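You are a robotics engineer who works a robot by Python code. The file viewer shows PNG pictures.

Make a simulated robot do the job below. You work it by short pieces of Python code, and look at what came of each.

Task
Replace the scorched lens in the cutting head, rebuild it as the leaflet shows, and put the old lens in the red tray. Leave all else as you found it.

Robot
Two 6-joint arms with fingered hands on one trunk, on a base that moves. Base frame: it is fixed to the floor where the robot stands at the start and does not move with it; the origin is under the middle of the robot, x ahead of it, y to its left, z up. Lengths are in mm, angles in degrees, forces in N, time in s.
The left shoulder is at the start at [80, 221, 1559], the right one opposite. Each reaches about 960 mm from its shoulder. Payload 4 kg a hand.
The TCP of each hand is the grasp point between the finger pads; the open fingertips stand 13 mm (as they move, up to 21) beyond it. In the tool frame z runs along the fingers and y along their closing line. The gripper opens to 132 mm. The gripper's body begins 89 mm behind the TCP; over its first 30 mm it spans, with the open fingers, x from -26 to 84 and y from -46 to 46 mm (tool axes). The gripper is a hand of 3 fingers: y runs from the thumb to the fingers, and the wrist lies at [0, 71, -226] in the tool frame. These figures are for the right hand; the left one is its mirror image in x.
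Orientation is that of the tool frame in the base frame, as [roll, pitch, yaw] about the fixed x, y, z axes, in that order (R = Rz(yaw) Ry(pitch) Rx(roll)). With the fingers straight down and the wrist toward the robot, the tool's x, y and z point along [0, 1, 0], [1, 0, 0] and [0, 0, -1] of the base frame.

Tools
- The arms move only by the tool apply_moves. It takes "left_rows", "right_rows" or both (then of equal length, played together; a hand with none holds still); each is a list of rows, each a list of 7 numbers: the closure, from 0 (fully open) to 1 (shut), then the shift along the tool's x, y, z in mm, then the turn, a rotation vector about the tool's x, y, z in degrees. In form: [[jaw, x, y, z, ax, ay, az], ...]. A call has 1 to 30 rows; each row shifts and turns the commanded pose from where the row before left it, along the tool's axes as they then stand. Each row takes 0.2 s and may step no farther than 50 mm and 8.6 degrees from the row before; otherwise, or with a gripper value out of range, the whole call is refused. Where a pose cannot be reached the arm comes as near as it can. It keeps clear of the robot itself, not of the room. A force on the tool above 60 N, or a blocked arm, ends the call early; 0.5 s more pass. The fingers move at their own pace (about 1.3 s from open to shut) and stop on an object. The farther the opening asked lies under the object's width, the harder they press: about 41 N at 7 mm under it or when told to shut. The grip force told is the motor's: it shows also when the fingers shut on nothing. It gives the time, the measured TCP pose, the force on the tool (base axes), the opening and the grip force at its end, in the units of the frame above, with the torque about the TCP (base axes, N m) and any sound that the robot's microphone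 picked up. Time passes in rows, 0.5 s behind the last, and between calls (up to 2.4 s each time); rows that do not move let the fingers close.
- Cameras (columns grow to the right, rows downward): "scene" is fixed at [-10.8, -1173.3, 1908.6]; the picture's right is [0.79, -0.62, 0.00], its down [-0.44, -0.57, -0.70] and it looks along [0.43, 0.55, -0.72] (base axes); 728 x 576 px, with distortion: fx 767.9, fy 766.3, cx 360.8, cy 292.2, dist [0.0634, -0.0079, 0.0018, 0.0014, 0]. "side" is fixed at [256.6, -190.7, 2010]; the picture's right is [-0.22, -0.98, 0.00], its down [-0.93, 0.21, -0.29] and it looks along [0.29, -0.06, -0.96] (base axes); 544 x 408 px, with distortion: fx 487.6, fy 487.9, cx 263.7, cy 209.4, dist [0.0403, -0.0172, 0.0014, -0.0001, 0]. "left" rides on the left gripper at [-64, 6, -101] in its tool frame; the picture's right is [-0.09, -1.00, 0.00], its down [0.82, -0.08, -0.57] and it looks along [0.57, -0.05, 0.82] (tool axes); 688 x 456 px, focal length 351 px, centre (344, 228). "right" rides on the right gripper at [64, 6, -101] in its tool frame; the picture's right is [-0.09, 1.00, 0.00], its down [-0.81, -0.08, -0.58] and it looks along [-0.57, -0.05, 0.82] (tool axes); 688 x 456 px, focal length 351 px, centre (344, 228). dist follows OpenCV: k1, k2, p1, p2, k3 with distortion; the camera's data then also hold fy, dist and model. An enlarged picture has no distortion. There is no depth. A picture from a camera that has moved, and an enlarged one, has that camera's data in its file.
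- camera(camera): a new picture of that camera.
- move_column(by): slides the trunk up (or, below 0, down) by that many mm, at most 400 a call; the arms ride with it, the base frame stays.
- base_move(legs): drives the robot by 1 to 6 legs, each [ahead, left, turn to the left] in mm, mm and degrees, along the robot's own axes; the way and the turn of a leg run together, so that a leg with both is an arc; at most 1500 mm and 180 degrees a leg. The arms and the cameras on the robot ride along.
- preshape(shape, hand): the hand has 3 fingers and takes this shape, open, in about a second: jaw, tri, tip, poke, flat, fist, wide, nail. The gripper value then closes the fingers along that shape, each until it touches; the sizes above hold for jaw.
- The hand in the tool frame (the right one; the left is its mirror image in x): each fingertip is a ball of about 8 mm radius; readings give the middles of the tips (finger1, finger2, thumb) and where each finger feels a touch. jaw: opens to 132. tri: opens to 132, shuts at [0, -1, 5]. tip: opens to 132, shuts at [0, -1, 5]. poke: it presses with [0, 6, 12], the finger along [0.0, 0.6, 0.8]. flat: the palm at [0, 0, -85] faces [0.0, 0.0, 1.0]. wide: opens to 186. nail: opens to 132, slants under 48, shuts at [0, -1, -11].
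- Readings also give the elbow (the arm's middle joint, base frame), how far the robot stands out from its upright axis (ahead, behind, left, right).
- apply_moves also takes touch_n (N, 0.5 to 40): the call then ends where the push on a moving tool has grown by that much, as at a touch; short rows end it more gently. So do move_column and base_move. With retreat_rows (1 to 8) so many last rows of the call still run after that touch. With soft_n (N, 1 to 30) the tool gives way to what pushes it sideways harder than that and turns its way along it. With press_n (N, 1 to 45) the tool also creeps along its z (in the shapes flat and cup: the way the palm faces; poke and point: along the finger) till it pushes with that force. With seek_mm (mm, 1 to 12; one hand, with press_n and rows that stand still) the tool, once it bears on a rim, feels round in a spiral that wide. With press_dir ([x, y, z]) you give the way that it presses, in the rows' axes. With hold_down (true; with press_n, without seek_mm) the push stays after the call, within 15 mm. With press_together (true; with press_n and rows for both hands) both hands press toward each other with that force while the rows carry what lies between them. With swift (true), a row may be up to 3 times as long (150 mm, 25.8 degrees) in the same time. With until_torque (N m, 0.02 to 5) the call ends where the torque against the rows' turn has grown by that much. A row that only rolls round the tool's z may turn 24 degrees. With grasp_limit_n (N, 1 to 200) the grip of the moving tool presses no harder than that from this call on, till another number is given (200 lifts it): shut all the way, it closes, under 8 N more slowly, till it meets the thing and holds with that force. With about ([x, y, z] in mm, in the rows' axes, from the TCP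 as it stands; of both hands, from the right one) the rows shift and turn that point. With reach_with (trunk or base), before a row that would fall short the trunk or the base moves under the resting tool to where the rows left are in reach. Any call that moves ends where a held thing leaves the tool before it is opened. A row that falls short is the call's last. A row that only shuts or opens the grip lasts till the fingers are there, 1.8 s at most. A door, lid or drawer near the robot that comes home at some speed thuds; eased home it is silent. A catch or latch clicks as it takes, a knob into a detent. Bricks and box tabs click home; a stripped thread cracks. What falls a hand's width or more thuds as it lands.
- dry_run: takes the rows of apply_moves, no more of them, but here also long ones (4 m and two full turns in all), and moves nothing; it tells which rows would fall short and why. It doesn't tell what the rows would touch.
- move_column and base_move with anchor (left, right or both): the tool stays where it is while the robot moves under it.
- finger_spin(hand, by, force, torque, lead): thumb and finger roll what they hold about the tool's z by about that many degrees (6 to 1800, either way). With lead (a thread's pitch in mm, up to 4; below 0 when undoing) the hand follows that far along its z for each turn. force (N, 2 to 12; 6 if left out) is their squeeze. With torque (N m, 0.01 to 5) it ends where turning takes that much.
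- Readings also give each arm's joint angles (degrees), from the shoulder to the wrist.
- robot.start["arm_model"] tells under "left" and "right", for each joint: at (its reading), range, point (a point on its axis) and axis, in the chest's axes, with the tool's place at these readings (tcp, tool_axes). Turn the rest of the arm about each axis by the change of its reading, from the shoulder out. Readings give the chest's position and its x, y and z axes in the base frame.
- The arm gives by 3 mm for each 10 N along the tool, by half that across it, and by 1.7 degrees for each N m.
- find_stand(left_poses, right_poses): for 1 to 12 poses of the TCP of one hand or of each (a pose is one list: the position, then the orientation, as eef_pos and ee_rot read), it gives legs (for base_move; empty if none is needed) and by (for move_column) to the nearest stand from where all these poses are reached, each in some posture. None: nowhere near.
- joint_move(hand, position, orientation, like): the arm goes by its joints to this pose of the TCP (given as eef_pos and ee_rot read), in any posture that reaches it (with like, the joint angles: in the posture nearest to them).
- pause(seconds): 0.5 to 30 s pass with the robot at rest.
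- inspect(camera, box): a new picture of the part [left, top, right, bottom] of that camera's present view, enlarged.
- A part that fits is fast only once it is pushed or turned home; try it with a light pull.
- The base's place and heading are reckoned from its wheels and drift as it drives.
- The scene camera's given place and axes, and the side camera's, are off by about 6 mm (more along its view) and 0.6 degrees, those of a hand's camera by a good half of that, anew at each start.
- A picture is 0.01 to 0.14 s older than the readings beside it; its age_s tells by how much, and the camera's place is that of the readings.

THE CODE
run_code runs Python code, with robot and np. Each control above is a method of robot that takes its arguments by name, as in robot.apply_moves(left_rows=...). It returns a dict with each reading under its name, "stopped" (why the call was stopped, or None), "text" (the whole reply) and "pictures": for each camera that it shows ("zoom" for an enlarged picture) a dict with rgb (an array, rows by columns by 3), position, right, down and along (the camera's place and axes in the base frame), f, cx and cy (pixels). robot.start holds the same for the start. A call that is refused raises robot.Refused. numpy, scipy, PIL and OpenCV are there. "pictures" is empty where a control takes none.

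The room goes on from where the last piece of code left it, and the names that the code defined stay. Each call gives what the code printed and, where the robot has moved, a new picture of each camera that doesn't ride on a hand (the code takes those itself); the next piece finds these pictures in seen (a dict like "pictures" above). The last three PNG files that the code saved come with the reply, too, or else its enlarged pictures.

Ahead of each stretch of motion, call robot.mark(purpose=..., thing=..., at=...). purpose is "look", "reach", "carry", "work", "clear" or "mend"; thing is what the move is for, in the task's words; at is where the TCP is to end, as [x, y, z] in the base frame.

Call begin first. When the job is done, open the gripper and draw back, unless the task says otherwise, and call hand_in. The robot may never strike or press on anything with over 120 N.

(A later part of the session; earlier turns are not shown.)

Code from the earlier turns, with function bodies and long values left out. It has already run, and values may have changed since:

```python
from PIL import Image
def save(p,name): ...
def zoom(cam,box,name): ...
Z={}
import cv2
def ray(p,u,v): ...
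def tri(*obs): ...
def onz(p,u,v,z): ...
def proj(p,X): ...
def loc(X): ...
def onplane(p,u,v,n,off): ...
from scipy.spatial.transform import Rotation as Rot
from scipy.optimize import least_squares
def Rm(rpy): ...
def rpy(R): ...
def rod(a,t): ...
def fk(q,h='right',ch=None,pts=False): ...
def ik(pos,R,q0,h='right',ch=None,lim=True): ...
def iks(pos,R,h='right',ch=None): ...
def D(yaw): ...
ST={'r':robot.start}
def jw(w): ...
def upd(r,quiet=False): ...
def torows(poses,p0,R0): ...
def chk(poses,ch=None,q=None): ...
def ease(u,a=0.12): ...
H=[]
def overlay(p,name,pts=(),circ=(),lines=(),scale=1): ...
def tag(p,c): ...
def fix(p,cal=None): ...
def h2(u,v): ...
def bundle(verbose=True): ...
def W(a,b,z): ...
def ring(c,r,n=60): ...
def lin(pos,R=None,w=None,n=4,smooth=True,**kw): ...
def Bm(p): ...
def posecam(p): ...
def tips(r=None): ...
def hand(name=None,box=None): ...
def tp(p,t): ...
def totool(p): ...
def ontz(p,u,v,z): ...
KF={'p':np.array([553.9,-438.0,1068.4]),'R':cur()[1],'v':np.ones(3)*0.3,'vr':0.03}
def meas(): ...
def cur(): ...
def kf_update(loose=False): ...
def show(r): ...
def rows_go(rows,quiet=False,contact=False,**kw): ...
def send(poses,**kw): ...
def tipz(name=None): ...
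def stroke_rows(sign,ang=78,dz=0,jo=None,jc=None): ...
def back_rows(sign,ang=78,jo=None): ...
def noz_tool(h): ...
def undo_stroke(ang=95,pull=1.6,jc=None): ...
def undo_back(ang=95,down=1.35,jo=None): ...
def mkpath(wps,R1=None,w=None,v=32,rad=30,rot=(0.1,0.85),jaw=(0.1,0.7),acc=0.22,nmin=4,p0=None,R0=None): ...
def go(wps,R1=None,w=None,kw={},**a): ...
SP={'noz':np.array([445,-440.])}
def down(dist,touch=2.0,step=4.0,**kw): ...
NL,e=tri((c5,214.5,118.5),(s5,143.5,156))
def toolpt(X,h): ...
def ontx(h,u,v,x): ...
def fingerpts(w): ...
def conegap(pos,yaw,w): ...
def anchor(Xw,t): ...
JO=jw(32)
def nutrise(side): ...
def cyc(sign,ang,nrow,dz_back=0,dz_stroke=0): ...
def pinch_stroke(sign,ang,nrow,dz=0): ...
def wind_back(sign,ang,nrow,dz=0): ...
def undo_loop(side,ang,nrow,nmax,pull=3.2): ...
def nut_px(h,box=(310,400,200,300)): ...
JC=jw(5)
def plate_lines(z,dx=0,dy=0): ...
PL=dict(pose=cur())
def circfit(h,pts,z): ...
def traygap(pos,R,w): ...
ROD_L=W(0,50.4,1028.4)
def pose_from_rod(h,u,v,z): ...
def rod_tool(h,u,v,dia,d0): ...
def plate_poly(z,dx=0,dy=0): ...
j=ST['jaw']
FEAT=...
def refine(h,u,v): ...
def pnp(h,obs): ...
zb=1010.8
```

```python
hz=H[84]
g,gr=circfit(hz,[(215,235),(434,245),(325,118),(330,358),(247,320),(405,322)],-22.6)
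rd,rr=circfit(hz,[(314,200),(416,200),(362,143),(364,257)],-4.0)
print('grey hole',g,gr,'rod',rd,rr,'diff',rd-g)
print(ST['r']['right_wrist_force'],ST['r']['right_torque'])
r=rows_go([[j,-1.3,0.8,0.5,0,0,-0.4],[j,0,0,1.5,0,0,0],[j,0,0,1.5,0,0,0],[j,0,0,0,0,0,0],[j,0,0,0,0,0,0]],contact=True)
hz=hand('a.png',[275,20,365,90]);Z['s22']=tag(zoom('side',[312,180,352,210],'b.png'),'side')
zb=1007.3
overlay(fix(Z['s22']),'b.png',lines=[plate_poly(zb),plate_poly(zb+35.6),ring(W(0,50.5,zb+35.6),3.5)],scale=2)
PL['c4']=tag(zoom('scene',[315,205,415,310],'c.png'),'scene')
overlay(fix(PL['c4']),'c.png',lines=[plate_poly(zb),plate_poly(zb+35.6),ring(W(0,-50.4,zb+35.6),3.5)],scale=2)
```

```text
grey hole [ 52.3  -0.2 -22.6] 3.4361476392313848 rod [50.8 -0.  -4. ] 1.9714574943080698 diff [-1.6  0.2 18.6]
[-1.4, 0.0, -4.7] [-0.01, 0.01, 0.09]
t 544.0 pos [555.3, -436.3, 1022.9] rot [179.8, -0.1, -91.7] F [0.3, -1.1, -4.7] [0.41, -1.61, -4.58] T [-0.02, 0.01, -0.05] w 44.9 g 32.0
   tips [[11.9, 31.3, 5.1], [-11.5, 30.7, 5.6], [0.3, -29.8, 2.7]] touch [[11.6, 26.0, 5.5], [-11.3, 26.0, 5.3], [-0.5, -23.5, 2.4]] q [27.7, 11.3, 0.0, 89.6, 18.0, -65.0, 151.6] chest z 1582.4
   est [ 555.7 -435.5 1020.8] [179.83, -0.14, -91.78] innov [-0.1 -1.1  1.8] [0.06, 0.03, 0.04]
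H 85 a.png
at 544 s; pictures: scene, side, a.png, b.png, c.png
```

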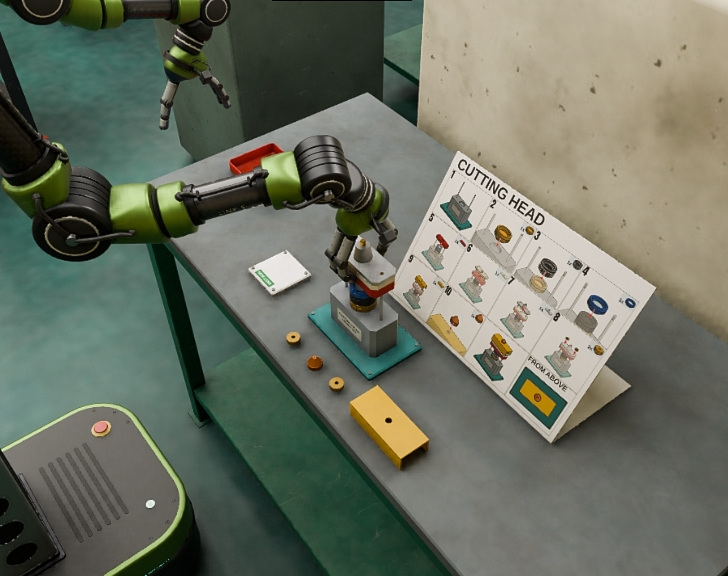

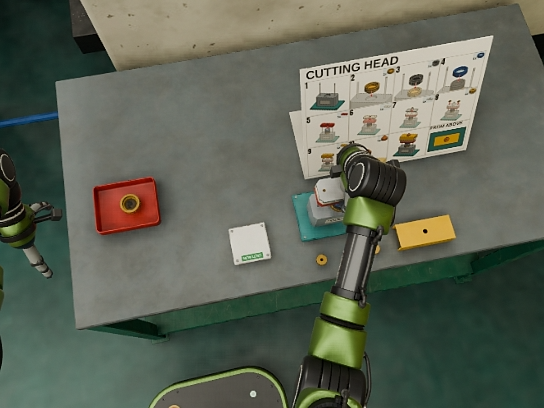

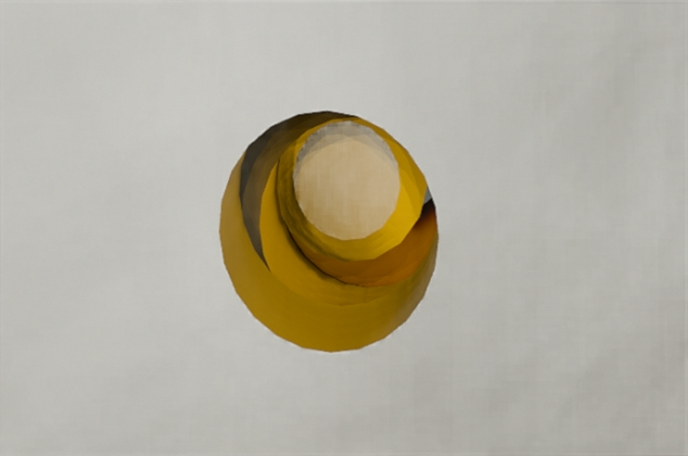

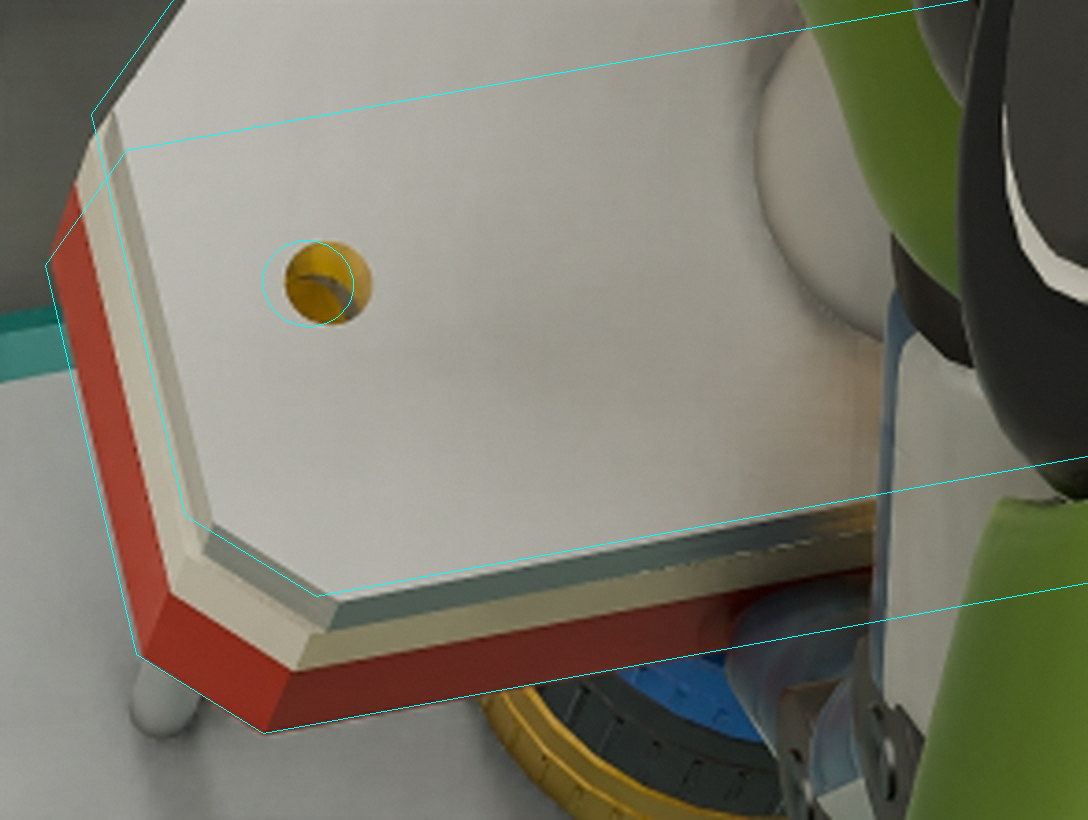

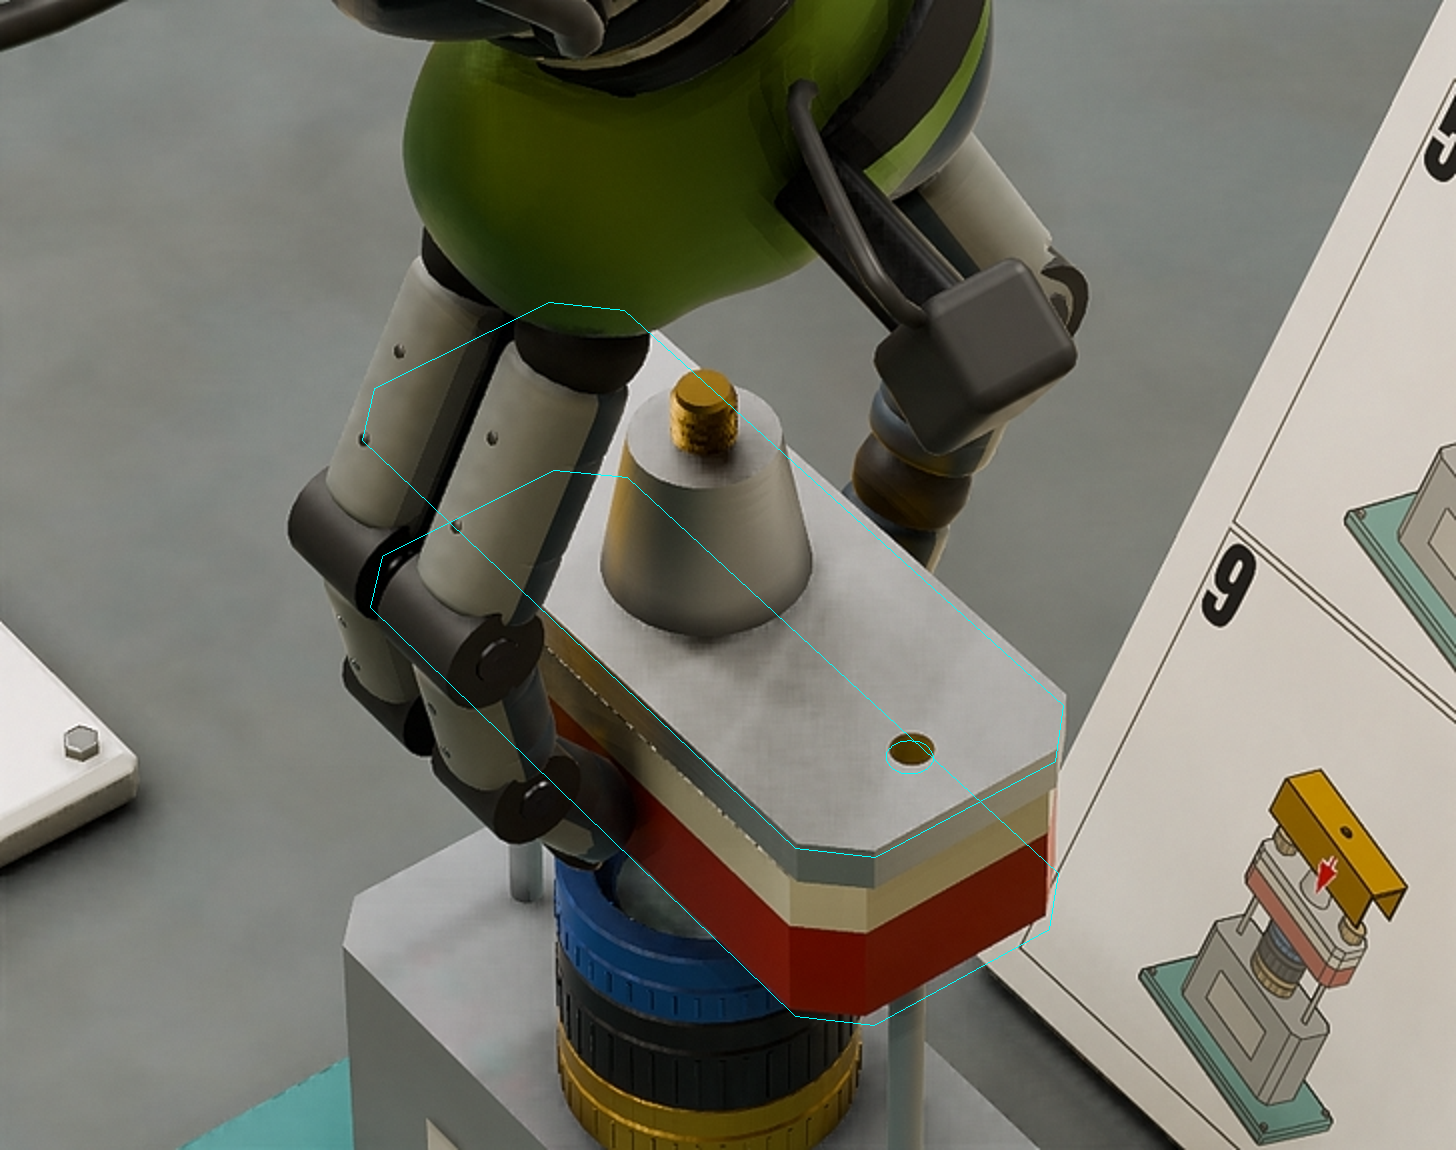

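```python
hz=H[85]
g,gr=circfit(hz,[(220,230),(438,238),(330,111),(333,352),(252,315),(410,315)],-22.6)
rd,rr=circfit(hz,[(294,180),(400,180),(346,121),(347,240)],-5.8)
print('diff',rd-g)
r=rows_go([[j,-0.3,-0.2,1.3,0,0,0.1]]+[[j,0,0,1.3,0,0,0]]*8+[[j,0,0,0,0,0,0]]*2,contact=True,touch_n=12)
hz=hand('a.png',[275,20,365,90]);Z['s22']=tag(zoom('side',[312,180,352,210],'b.png'),'side')
PL['c4']=tag(zoom('scene',[315,205,415,310],'c.png'),'scene')
```

```text
diff [-0.8 -0.4 16.8]
t 546.4 pos [556.3, -434.1, 1011.0] rot [179.8, -0.2, -91.7] F [0.2, -3.7, -3.7] [-0.25, -3.45, -3.94] T [-0.04, 0.01, 0.03] w 44.9 g 32.0
   tips [[11.9, 31.3, 5.1], [-11.5, 30.7, 5.6], [0.3, -29.8, 2.7]] touch [[10.8, 25.3, 4.8], [-11.9, 25.7, 5.7], [-0.1, -24.0, 3.4]] q [27.6, 11.3, 0.0, 87.9, 18.2, -63.2, 151.0] chest z 1582.7
   est [ 555.9 -435.2 1009.1] [179.83, -0.14, -91.88] innov [-0.2 -0.6  1.9] [-0.01, 0.05, 0.21]
H 86 a.png
at 546 s; pictures: scene, side, a.png, b.png, c.png
```

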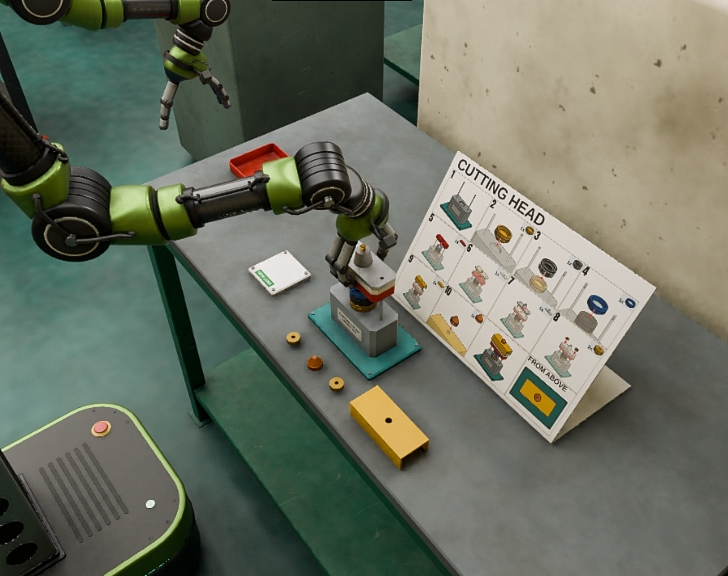

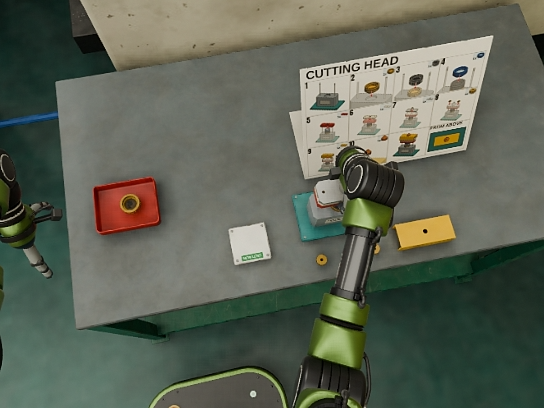

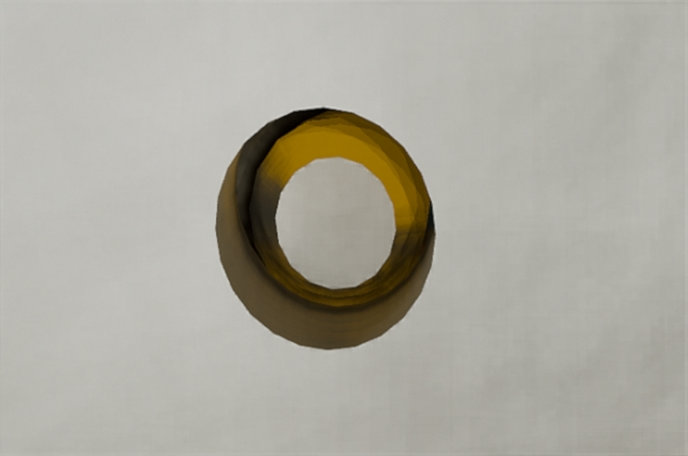

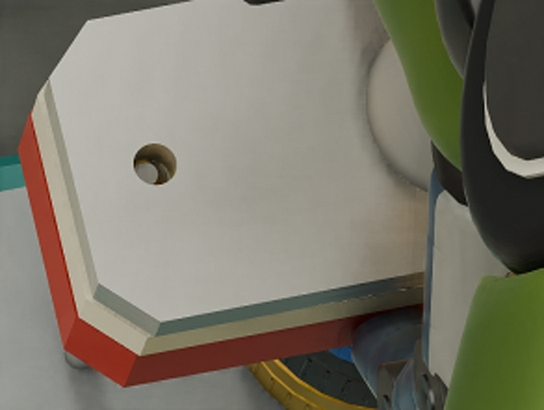

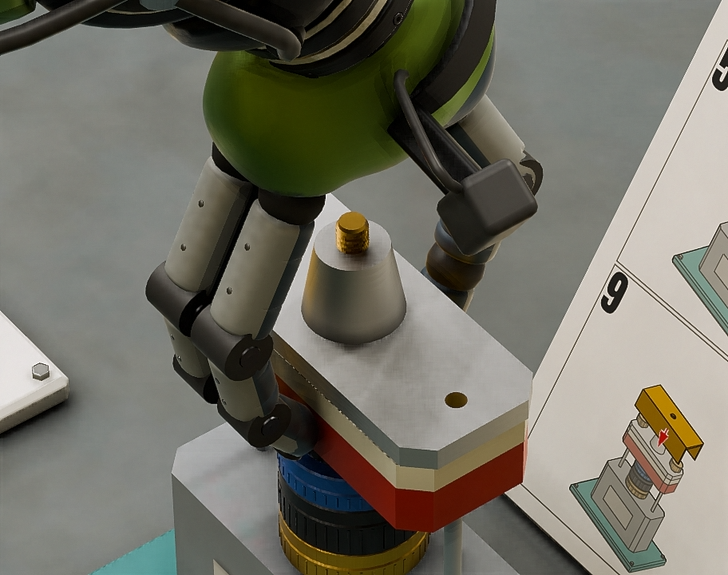

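```python
r=rows_go([[j,0.9,0,2,0,0,0]]+[[j,0,0,2.0,0,0,0]]*8,touch_n=8)
h=hand('a.png');PL['c5']=tag(zoom('scene',[315,215,415,320],'c.png'),'scene')
```

```text
t 548.5 pos [557.5, -436.6, 996.1] rot [179.8, -0.2, -91.7] F [-0.1, -0.2, 0.5]  T [-0.01, 0.11, 0.01] w 44.9 g 32.5
   tips [[11.9, 31.3, 5.1], [-11.5, 30.7, 5.6], [0.3, -29.8, 2.7]] touch [[11.4, 26.6, 4.5], [-12.2, 26.6, 4.4], [-0.4, -24.3, 2.8]] q [27.7, 11.4, 0.0, 85.1, 18.7, -60.7, 150.0] chest z 1582.9
   est [ 556.1 -436.5  993.6] [179.84, -0.14, -91.84] innov [ 0.8 -0.9  4.6] [-0.03, -0.06, 0.18]
H 87 a.png
at 548 s; pictures: scene, side, a.png, c.png
```

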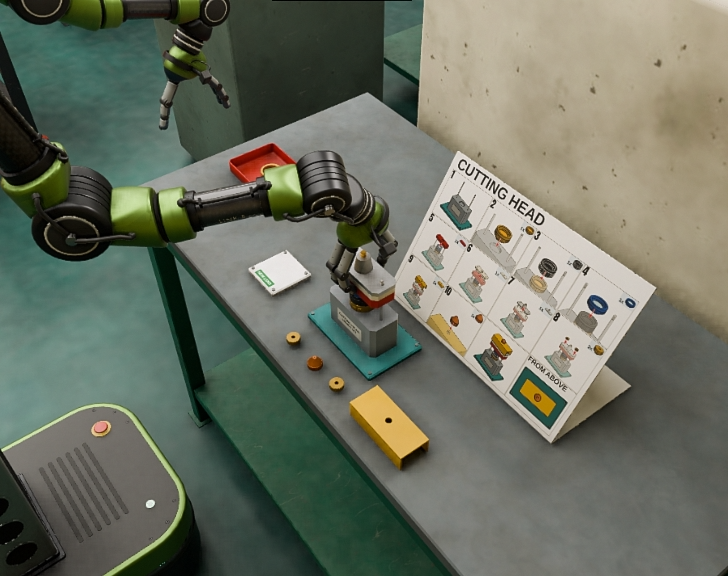

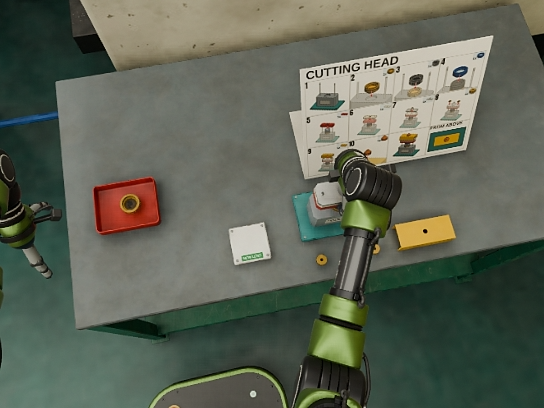

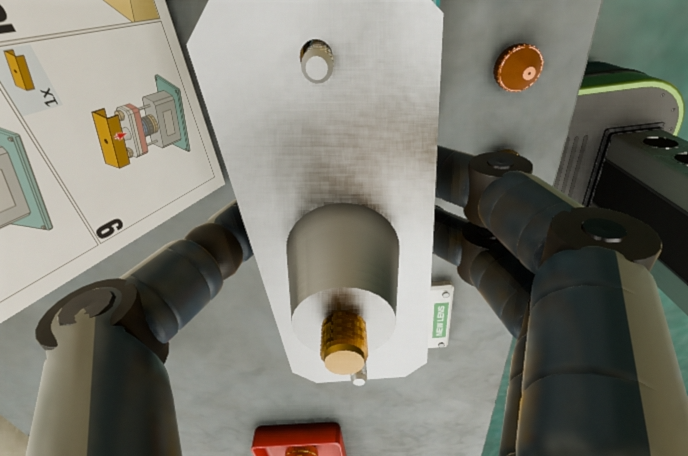

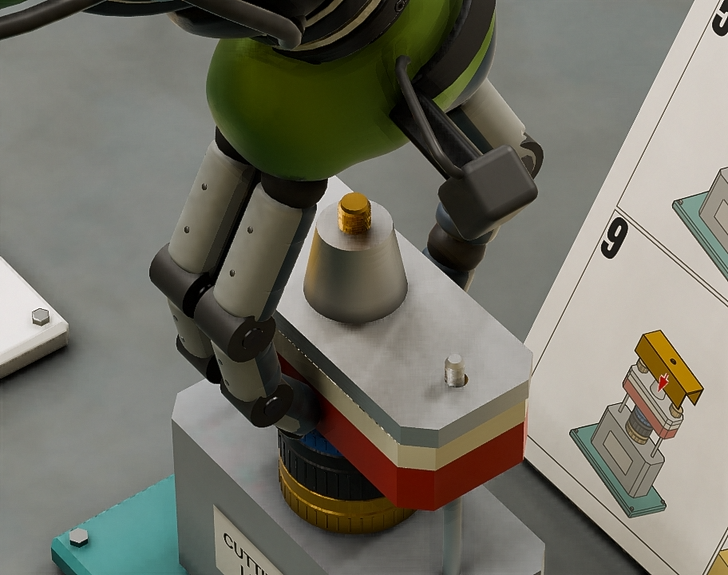

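```python
robot.mark(purpose='clear',thing='red, cream and grey plates',at=[556,-437,1085])
r=rows_go([[jw(47),0,0,-3.0,0,0,0],[jw(66),0,0,-1,0,0,0]],quiet=True)
KF['v']+=2;kf_update()
robot.mark(purpose='reach',thing='left thumb nut',at=[446,-375,866])
p0,_=cur();pt,Rt=SP['L_pose'];print(pt)
r=go([[p0[0],p0[1],1088],[pt[0],pt[1],1088],[pt[0],pt[1],886]],D(-70),w=38,rad=[20,60],rot=(0.2,0.7),jaw=(0.35,0.7),v=36,acc=0.28)
h=hand('a.png',[200,110,480,295])
Z['c23']=tag(zoom('scene',[325,225,415,320],'b.png'),'scene')
Z['s23']=tag(zoom('side',[300,165,390,235],'c.png'),'side')
```

```text
[ 446.3 -375.3  864. ]
t 553.5 pos [446.8, -375.2, 884.7] rot [-179.9, 0.0, -70.1] F [-0.1, -0.2, -0.5]  T [0.02, -0.02, 0.02] w 35.2 g 0.0
   tips [[12.3, 25.5, 5.9], [-12.4, 25.7, 6.5], [0.4, -27.6, 4.1]] touch None q [31.0, -3.4, 0.0, 83.7, 36.3, -57.9, 115.5] chest z 1583.3
   est [ 446.6 -375.3  885.1] [-179.96, 0.01, -70.02] innov [ 0.6  0.1 -1.6] [0.07, -0.13, -0.07]
H 88 a.png
at 553 s; pictures: scene, side, a.png, b.png, c.png
```

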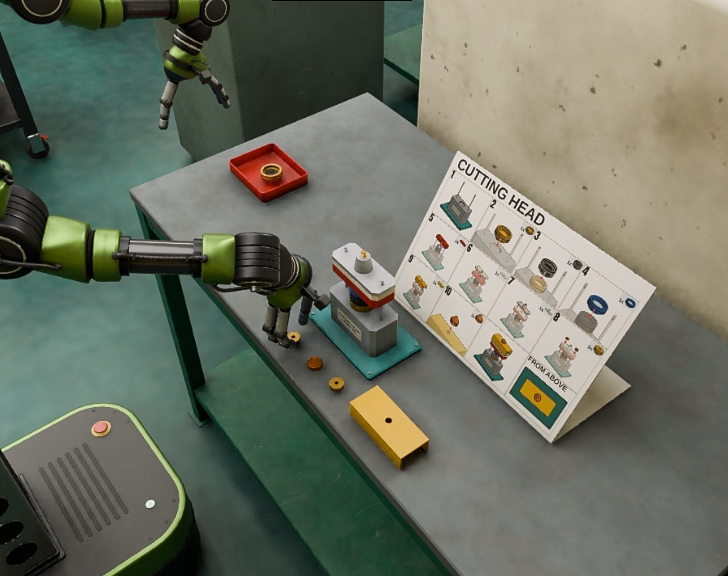

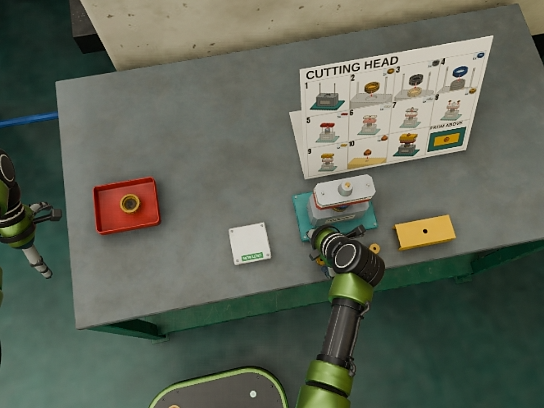

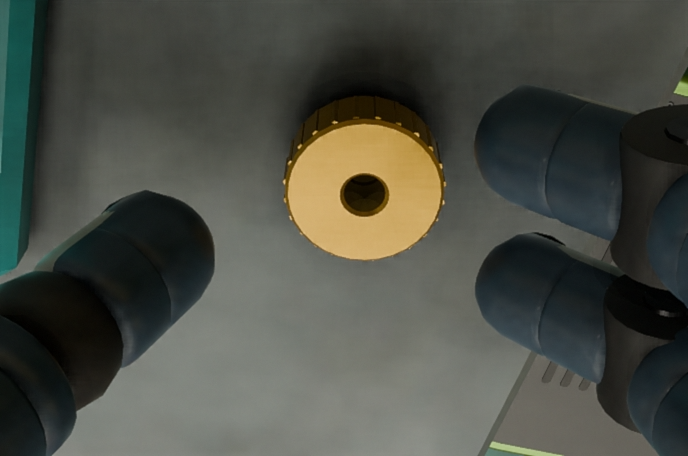

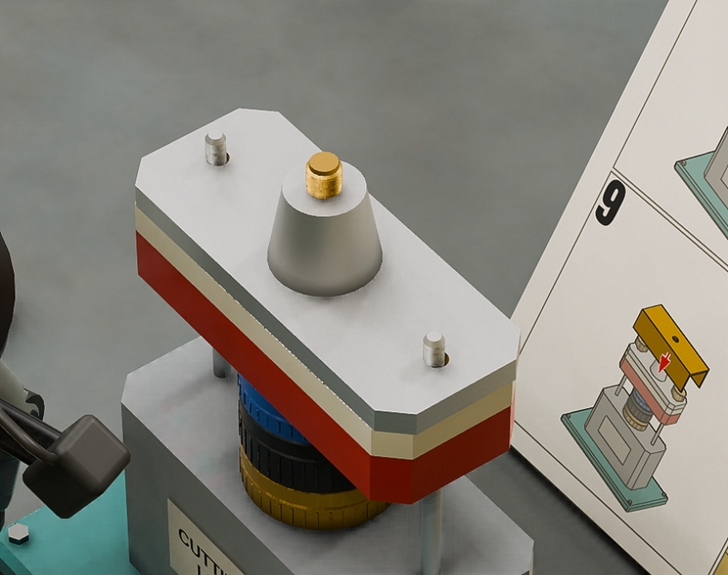

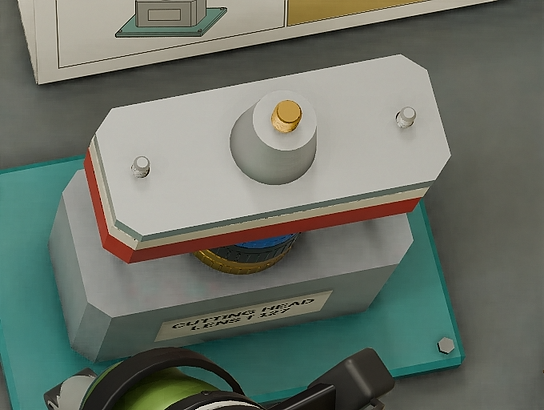

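```python
t=ontz(H[88],365,195,18.4);print(t)
STUD,e=tri((fix(Z['c23']),324,163.5),(fix(Z['s23']),288,110.5));print('stud',STUD,e)
p0,R0=cur()
tgt=p0+R0@np.array([0.7*(t[0]-0.2),0.7*(t[1]-1.2),0]);tgt[2]=866.0
r=lin(tgt,D(-70),w=33,n=4,quiet=True)
r=rows_go([[JC,0,0,0,0,0,0]]*2,grasp_limit_n=12,contact=True)
h=hand('b.png',[200,110,480,295]);print(nut_px(h))
robot.mark(purpose='carry',thing='left thumb nut: onto the left rod',at=[NL[0],NL[1],1039])
p0,_=cur()
if 14<r['right_gripper_width']<24:
    r=go([[p0[0],p0[1],1080],[NL[0],NL[1],1082],[NL[0],NL[1],1063]],D(-52),rad=[55,14],rot=(0.3,0.85),v=28,acc=0.3)
    h=hand('a.png');hz=hand('c.png',[200,80,480,265])
```

```text
[-1.1  2.4 18.4]
stud [ 556.2 -437.9 1054.5] [0.2, 0.2]
t 555.6 pos [446.4, -374.6, 867.3] rot [-179.9, 0.0, -70.1] F [-0.3, 0.1, -1.3] [0.02, 0.01, 0.02] T [-0.04, -0.05, 0.0] w 18.6 g 11.6
   tips [[12.1, 16.0, 4.4], [-11.8, 16.6, 5.8], [-0.2, -14.6, 3.3]] touch [[6.8, 12.5, 4.0], [-6.8, 12.2, 4.3], [-0.4, -9.0, 3.0]] q [30.9, -2.6, 0.0, 79.7, 37.5, -55.2, 113.3] chest z 1583.3
   est [ 445.8 -374.8  866.5] [-179.98, -0.0, -70.02] innov [ 0.5 -0.1  0.7] [0.02, -0.08, -0.06]
H 89 b.png
(np.float64(364.2774203796362), np.float64(255.75395123500914))
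t 559.4 pos [557.0, -387.3, 1062.6] rot [-179.9, -0.1, -51.9] F [-0.7, -0.2, -0.2]  T [-0.03, -0.03, -0.01] w 18.4 g 12.3
   tips [[11.8, 14.7, 4.9], [-11.4, 15.1, 5.0], [-0.3, -15.5, 2.9]] touch [[6.6, 11.4, 4.5], [-6.7, 11.0, 4.8], [0.1, -9.0, 2.4]] q [26.6, 14.1, 0.0, 92.5, 35.6, -87.1, 119.8] chest z 1583.7
   est [ 556.8 -387.4 1062.8] [-179.98, -0.03, -51.98] innov [ 0.4 -0.9 -0.4] [-0.02, -0.11, 0.05]
H 90 a.png
H 91 c.png
at 559 s; pictures: scene, side, b.png, a.png, c.png
```

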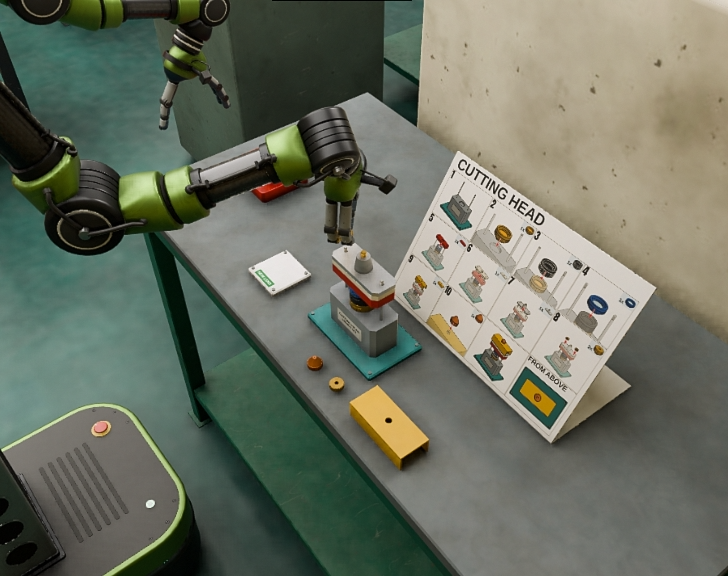

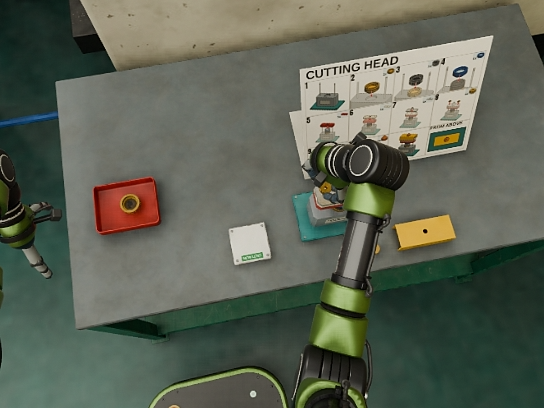

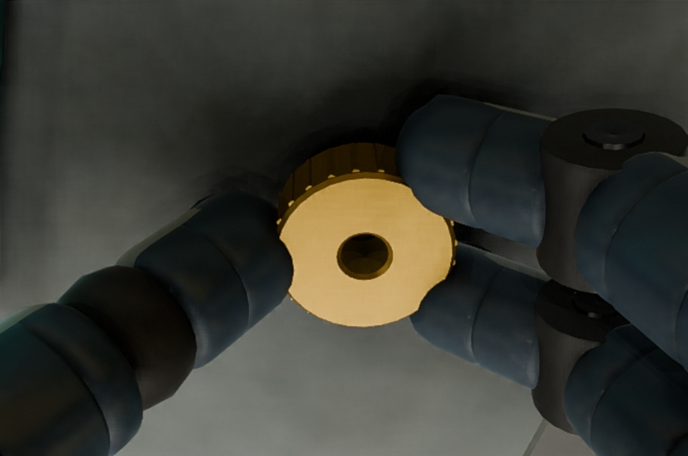

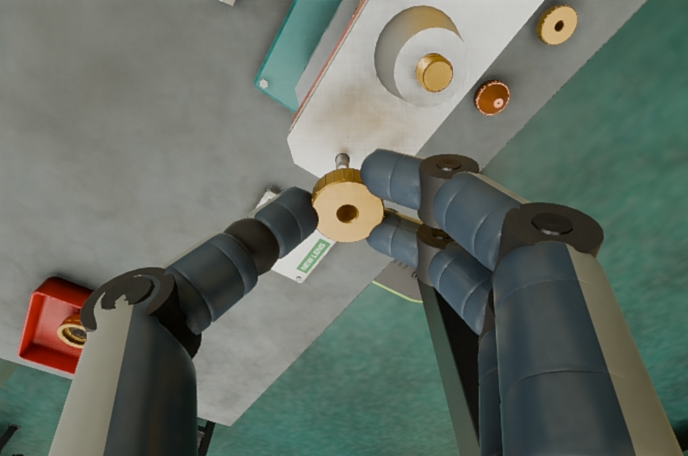

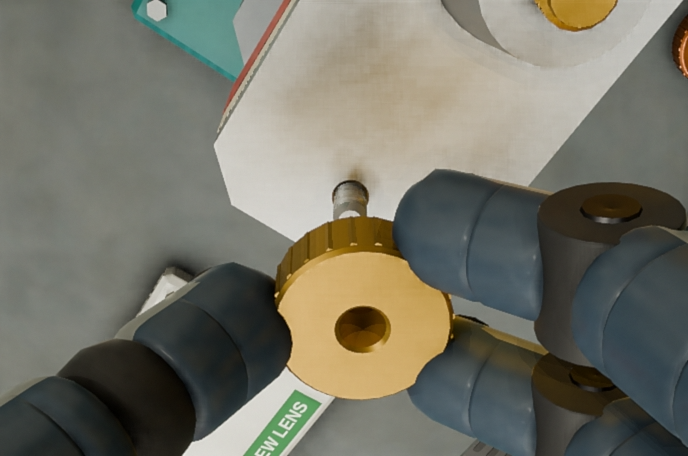

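```python
hz=hand(None,[305,140,395,250]);im=Image.fromarray(np.asarray(hz['rgb']).astype(np.uint8)).resize((1376,912),Image.BICUBIC);im.save('b.png')
h=H[91]
tn=ontz(h,362.5,329,-0.3);tr=ontz(h,349.5,221.5,34.2);th=ontz(h,350.5,196,44.2);print(tn,tr,th)
print('stud',ontz(H[90],434,74,8.1),cur()[1].T@(STUD-cur()[0]), 'rod exp',cur()[1].T@(ROD_L-cur()[0]))
def nut_model(h,c,tilt,name,R=12.8,hh=10):
    Rr=Rot.from_rotvec(np.radians([*tilt,0])).as_matrix()
    L=[[np.array(c)+Rr@np.array([rr*np.cos(a),rr*np.sin(a),z]) for a in np.linspace(0,2*np.pi,60)] for rr,z in ((R-0.5,0),(3.8,0),(R,hh-0.5))]
    overlay(totool(h),name,lines=L,scale=2)
nut_model(hz,tn,(0,0),'b.png')
```

```text
H 92 None
[-0.4  1.8 -0.3] [-0.3 -0.  34.2] [-0.1  0.2 44.2]
stud [40.1 30.7  8.1] [39.4 31.6  8.4] rod exp [-0.3 -0.3 34.4]
at 559 s; pictures: b.png
```

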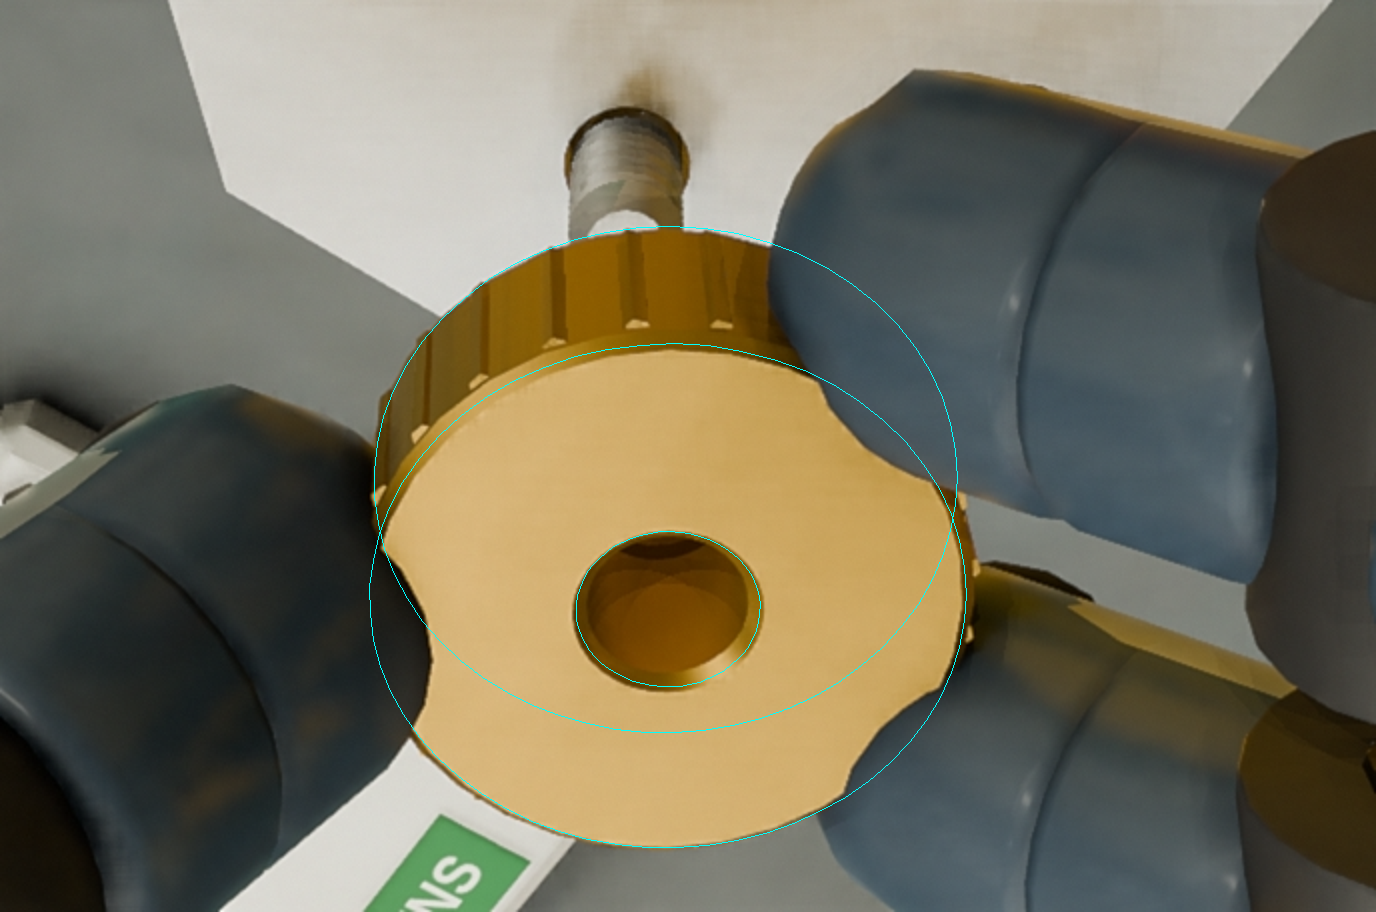

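```python
def stud_px(h,guess):
    g=np.asarray(h['rgb']).astype(np.float32);u,v=map(int,guess);rad=40
    sub=g[max(v-rad,0):v+rad,u-rad:u+rad];return sub
r=rows_go([[JC,0,-0.8,4,0,0,0],[JC,0,-0.8,6,0,0,0],[JC,0,0,4,0,0,0],[JC,0,0,2,0,0,0]])
h=hand('a.png')
overlay(totool(h),'a.png',lines=[ring([40.1,32.5,-7.9],4)],scale=2)
Z['s24']=tag(zoom('side',[305,170,345,205],'b.png'),'side')
```

```text
t 560.6 pos [558.6, -385.6, 1047.1] rot [-179.9, -0.1, -51.9] F [0.9, 0.2, -0.1]  T [0.04, 0.04, -0.07] w 18.4 g 12.5
   tips [[11.8, 14.7, 4.9], [-11.4, 15.1, 5.0], [-0.3, -15.5, 2.9]] touch [[6.8, 11.1, 3.6], [-6.9, 11.0, 4.8], [0.5, -9.2, 2.5]] q [26.4, 13.8, 0.0, 90.3, 35.7, -84.9, 118.5] chest z 1583.7
   est [ 558.2 -386.3 1046.8] [-179.97, -0.04, -51.97] innov [ 0.4  0.5 -0.1] [-0.01, -0.07, 0.06]
H 93 a.png
at 561 s; pictures: scene, side, a.png, b.png
```

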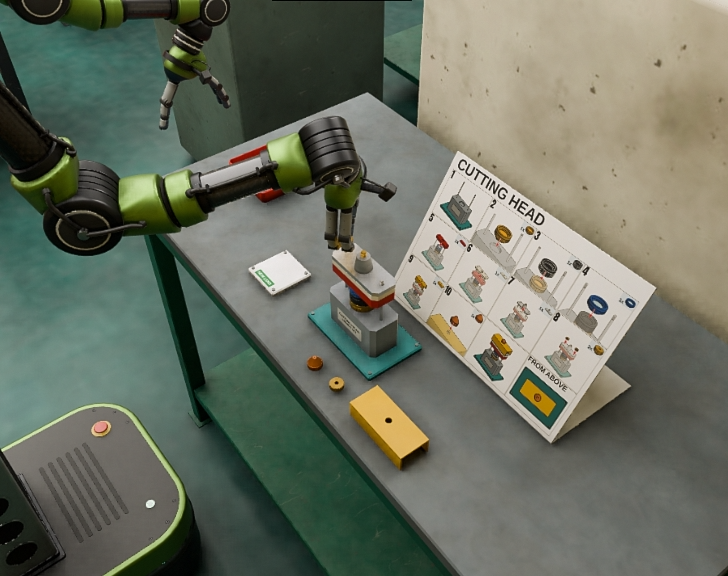

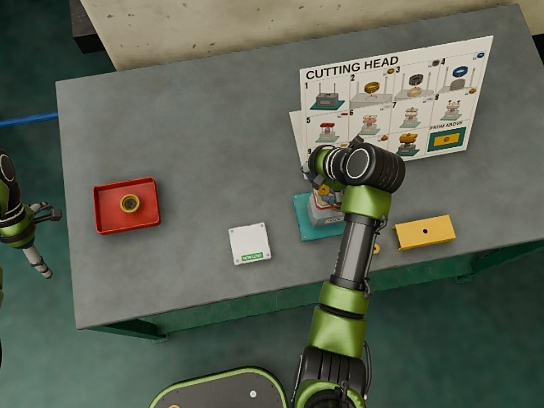

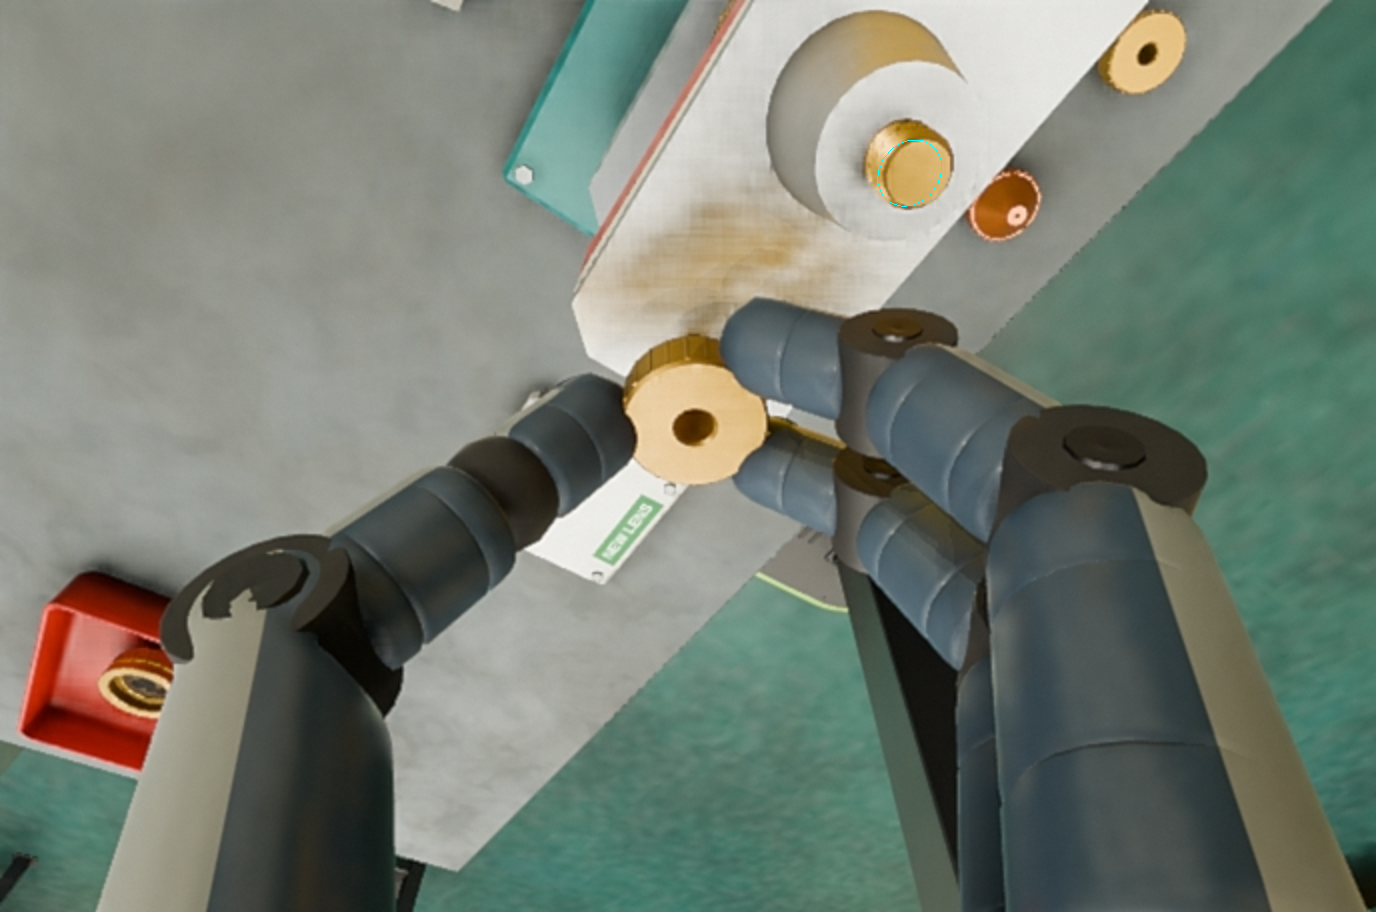

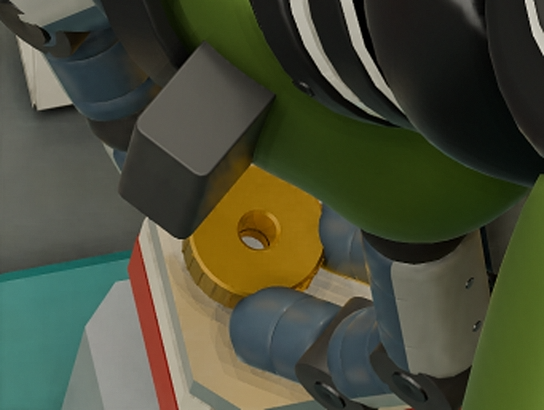

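```python
r=rows_go([[JC,0,0.35,1.5,0,0,0]]+[[JC,0,0,1.5,0,0,0]]*7,touch_n=3)
h=hand('a.png',[200,110,480,295]);print(nut_px(h));Z['s24']=tag(zoom('side',[305,170,345,205],'b.png'),'side')
```

```text
t 562.7 pos [556.6, -385.8, 1039.3] rot [-179.9, -0.1, -52.0] F [-0.4, 2.0, 1.9]  T [0.02, 0.0, 0.02] w 17.8 g 11.9
   tips [[11.8, 13.9, 4.0], [-12.3, 15.5, 3.5], [-0.3, -15.5, 2.9]] touch [[6.4, 10.1, 3.7], [-8.2, 10.7, 3.5], [-0.3, -10.2, 2.9]] q [26.5, 13.6, 0.0, 89.1, 35.8, -83.9, 117.6] chest z 1583.7
   STOP stopped in row 8 (right hand): the force on the tool changed by as much as was asked; the commanded pose now lies on the row's line, as far along as the tool got
   est [ 557.3 -386.5 1038.1] [-179.95, -0.04, -51.97] innov [-1.2 -0.1  3.4] [0.02, -0.06, -0.02]
H 94 a.png
(np.float64(355.38453398453396), np.float64(256.8738298738299))
at 563 s; pictures: scene, side, a.png, b.png
```

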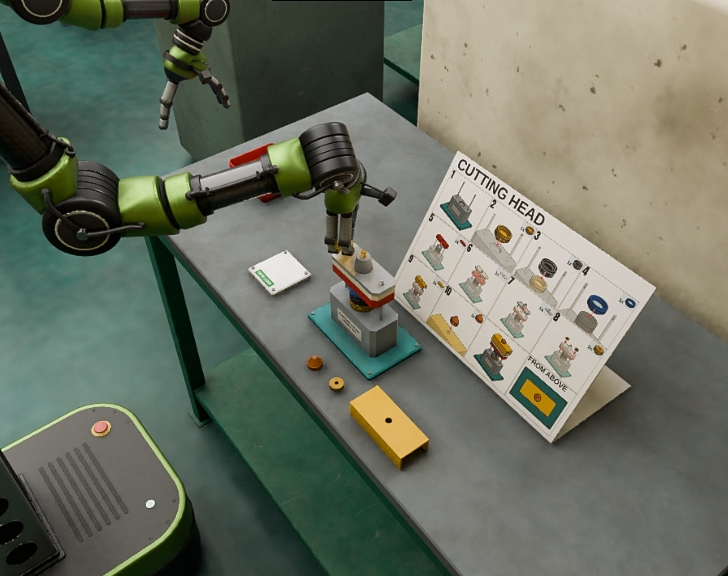

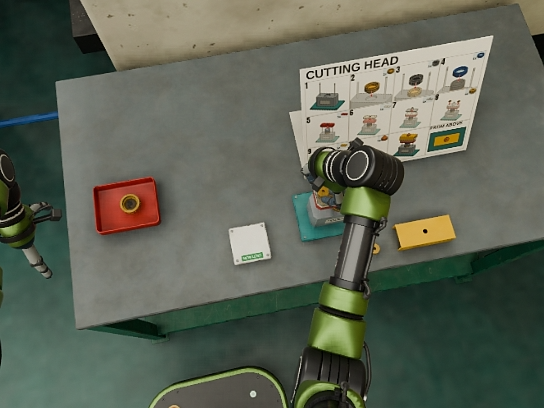

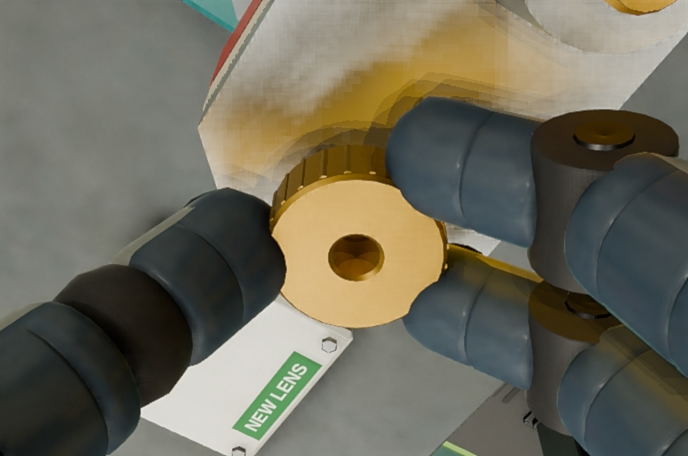

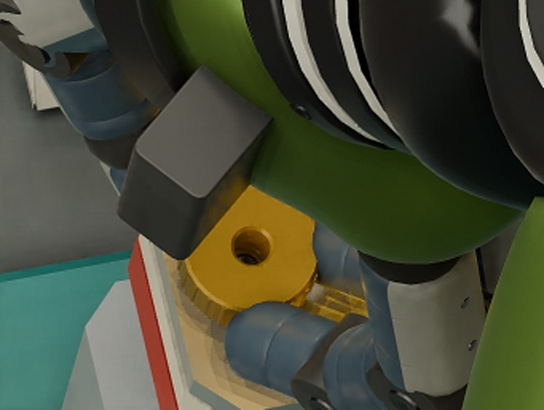

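```python
robot.mark(purpose='work',thing='left thumb nut: screw it down',at=[NL[0],NL[1],1034])
r=rows_go([[JC,0,0,0.3,0,0,24]]*2,contact=True)
r=rows_go([[JO,0,0,0,0,0,0]],quiet=True);nutrise('L');save(ST['zp'],'b.png')
def tight_cycle(ang,nrow,dz): return [[JO,0,0,0,0,0,-ang/nrow]]*nrow+[[JC,0,0,0,0,0,0]]+[[JC,0,0,dz/nrow,0,0,ang/nrow]]*nrow+[[JO,0,0,0,0,0,0]]
h=hand('c.png',[200,110,480,295]);print(nut_px(h),meas()[0])
```

```text
t 564.0 pos [558.9, -387.3, 1037.6] rot [-179.7, 0.0, -100.2] F [-0.3, -1.2, 0.5]  T [0.02, 0.05, 0.03] w 17.2 g 12.0
   tips [[12.4, 14.9, 4.0], [-12.3, 15.5, 3.5], [-0.3, -15.5, 2.9]] touch [[8.0, 11.0, 4.9], [-7.3, 10.3, 3.8], [-0.3, -9.3, 2.8]] q [20.7, 8.2, 0.0, 96.1, 7.6, -64.5, 168.6] chest z 1583.7
   est [ 557.3 -386.5 1037.5] [-179.93, 0.01, -99.97] innov [ 1.2 -0.9  0.6] [-0.01, -0.22, -0.14]
nut L rise 4.92 du 0 score 0.96
H 95 c.png
(np.float64(356.50142653352356), np.float64(249.7947376763354)) [ 558.8 -386.9 1037.5]
at 565 s; pictures: scene, side, b.png, c.png
```

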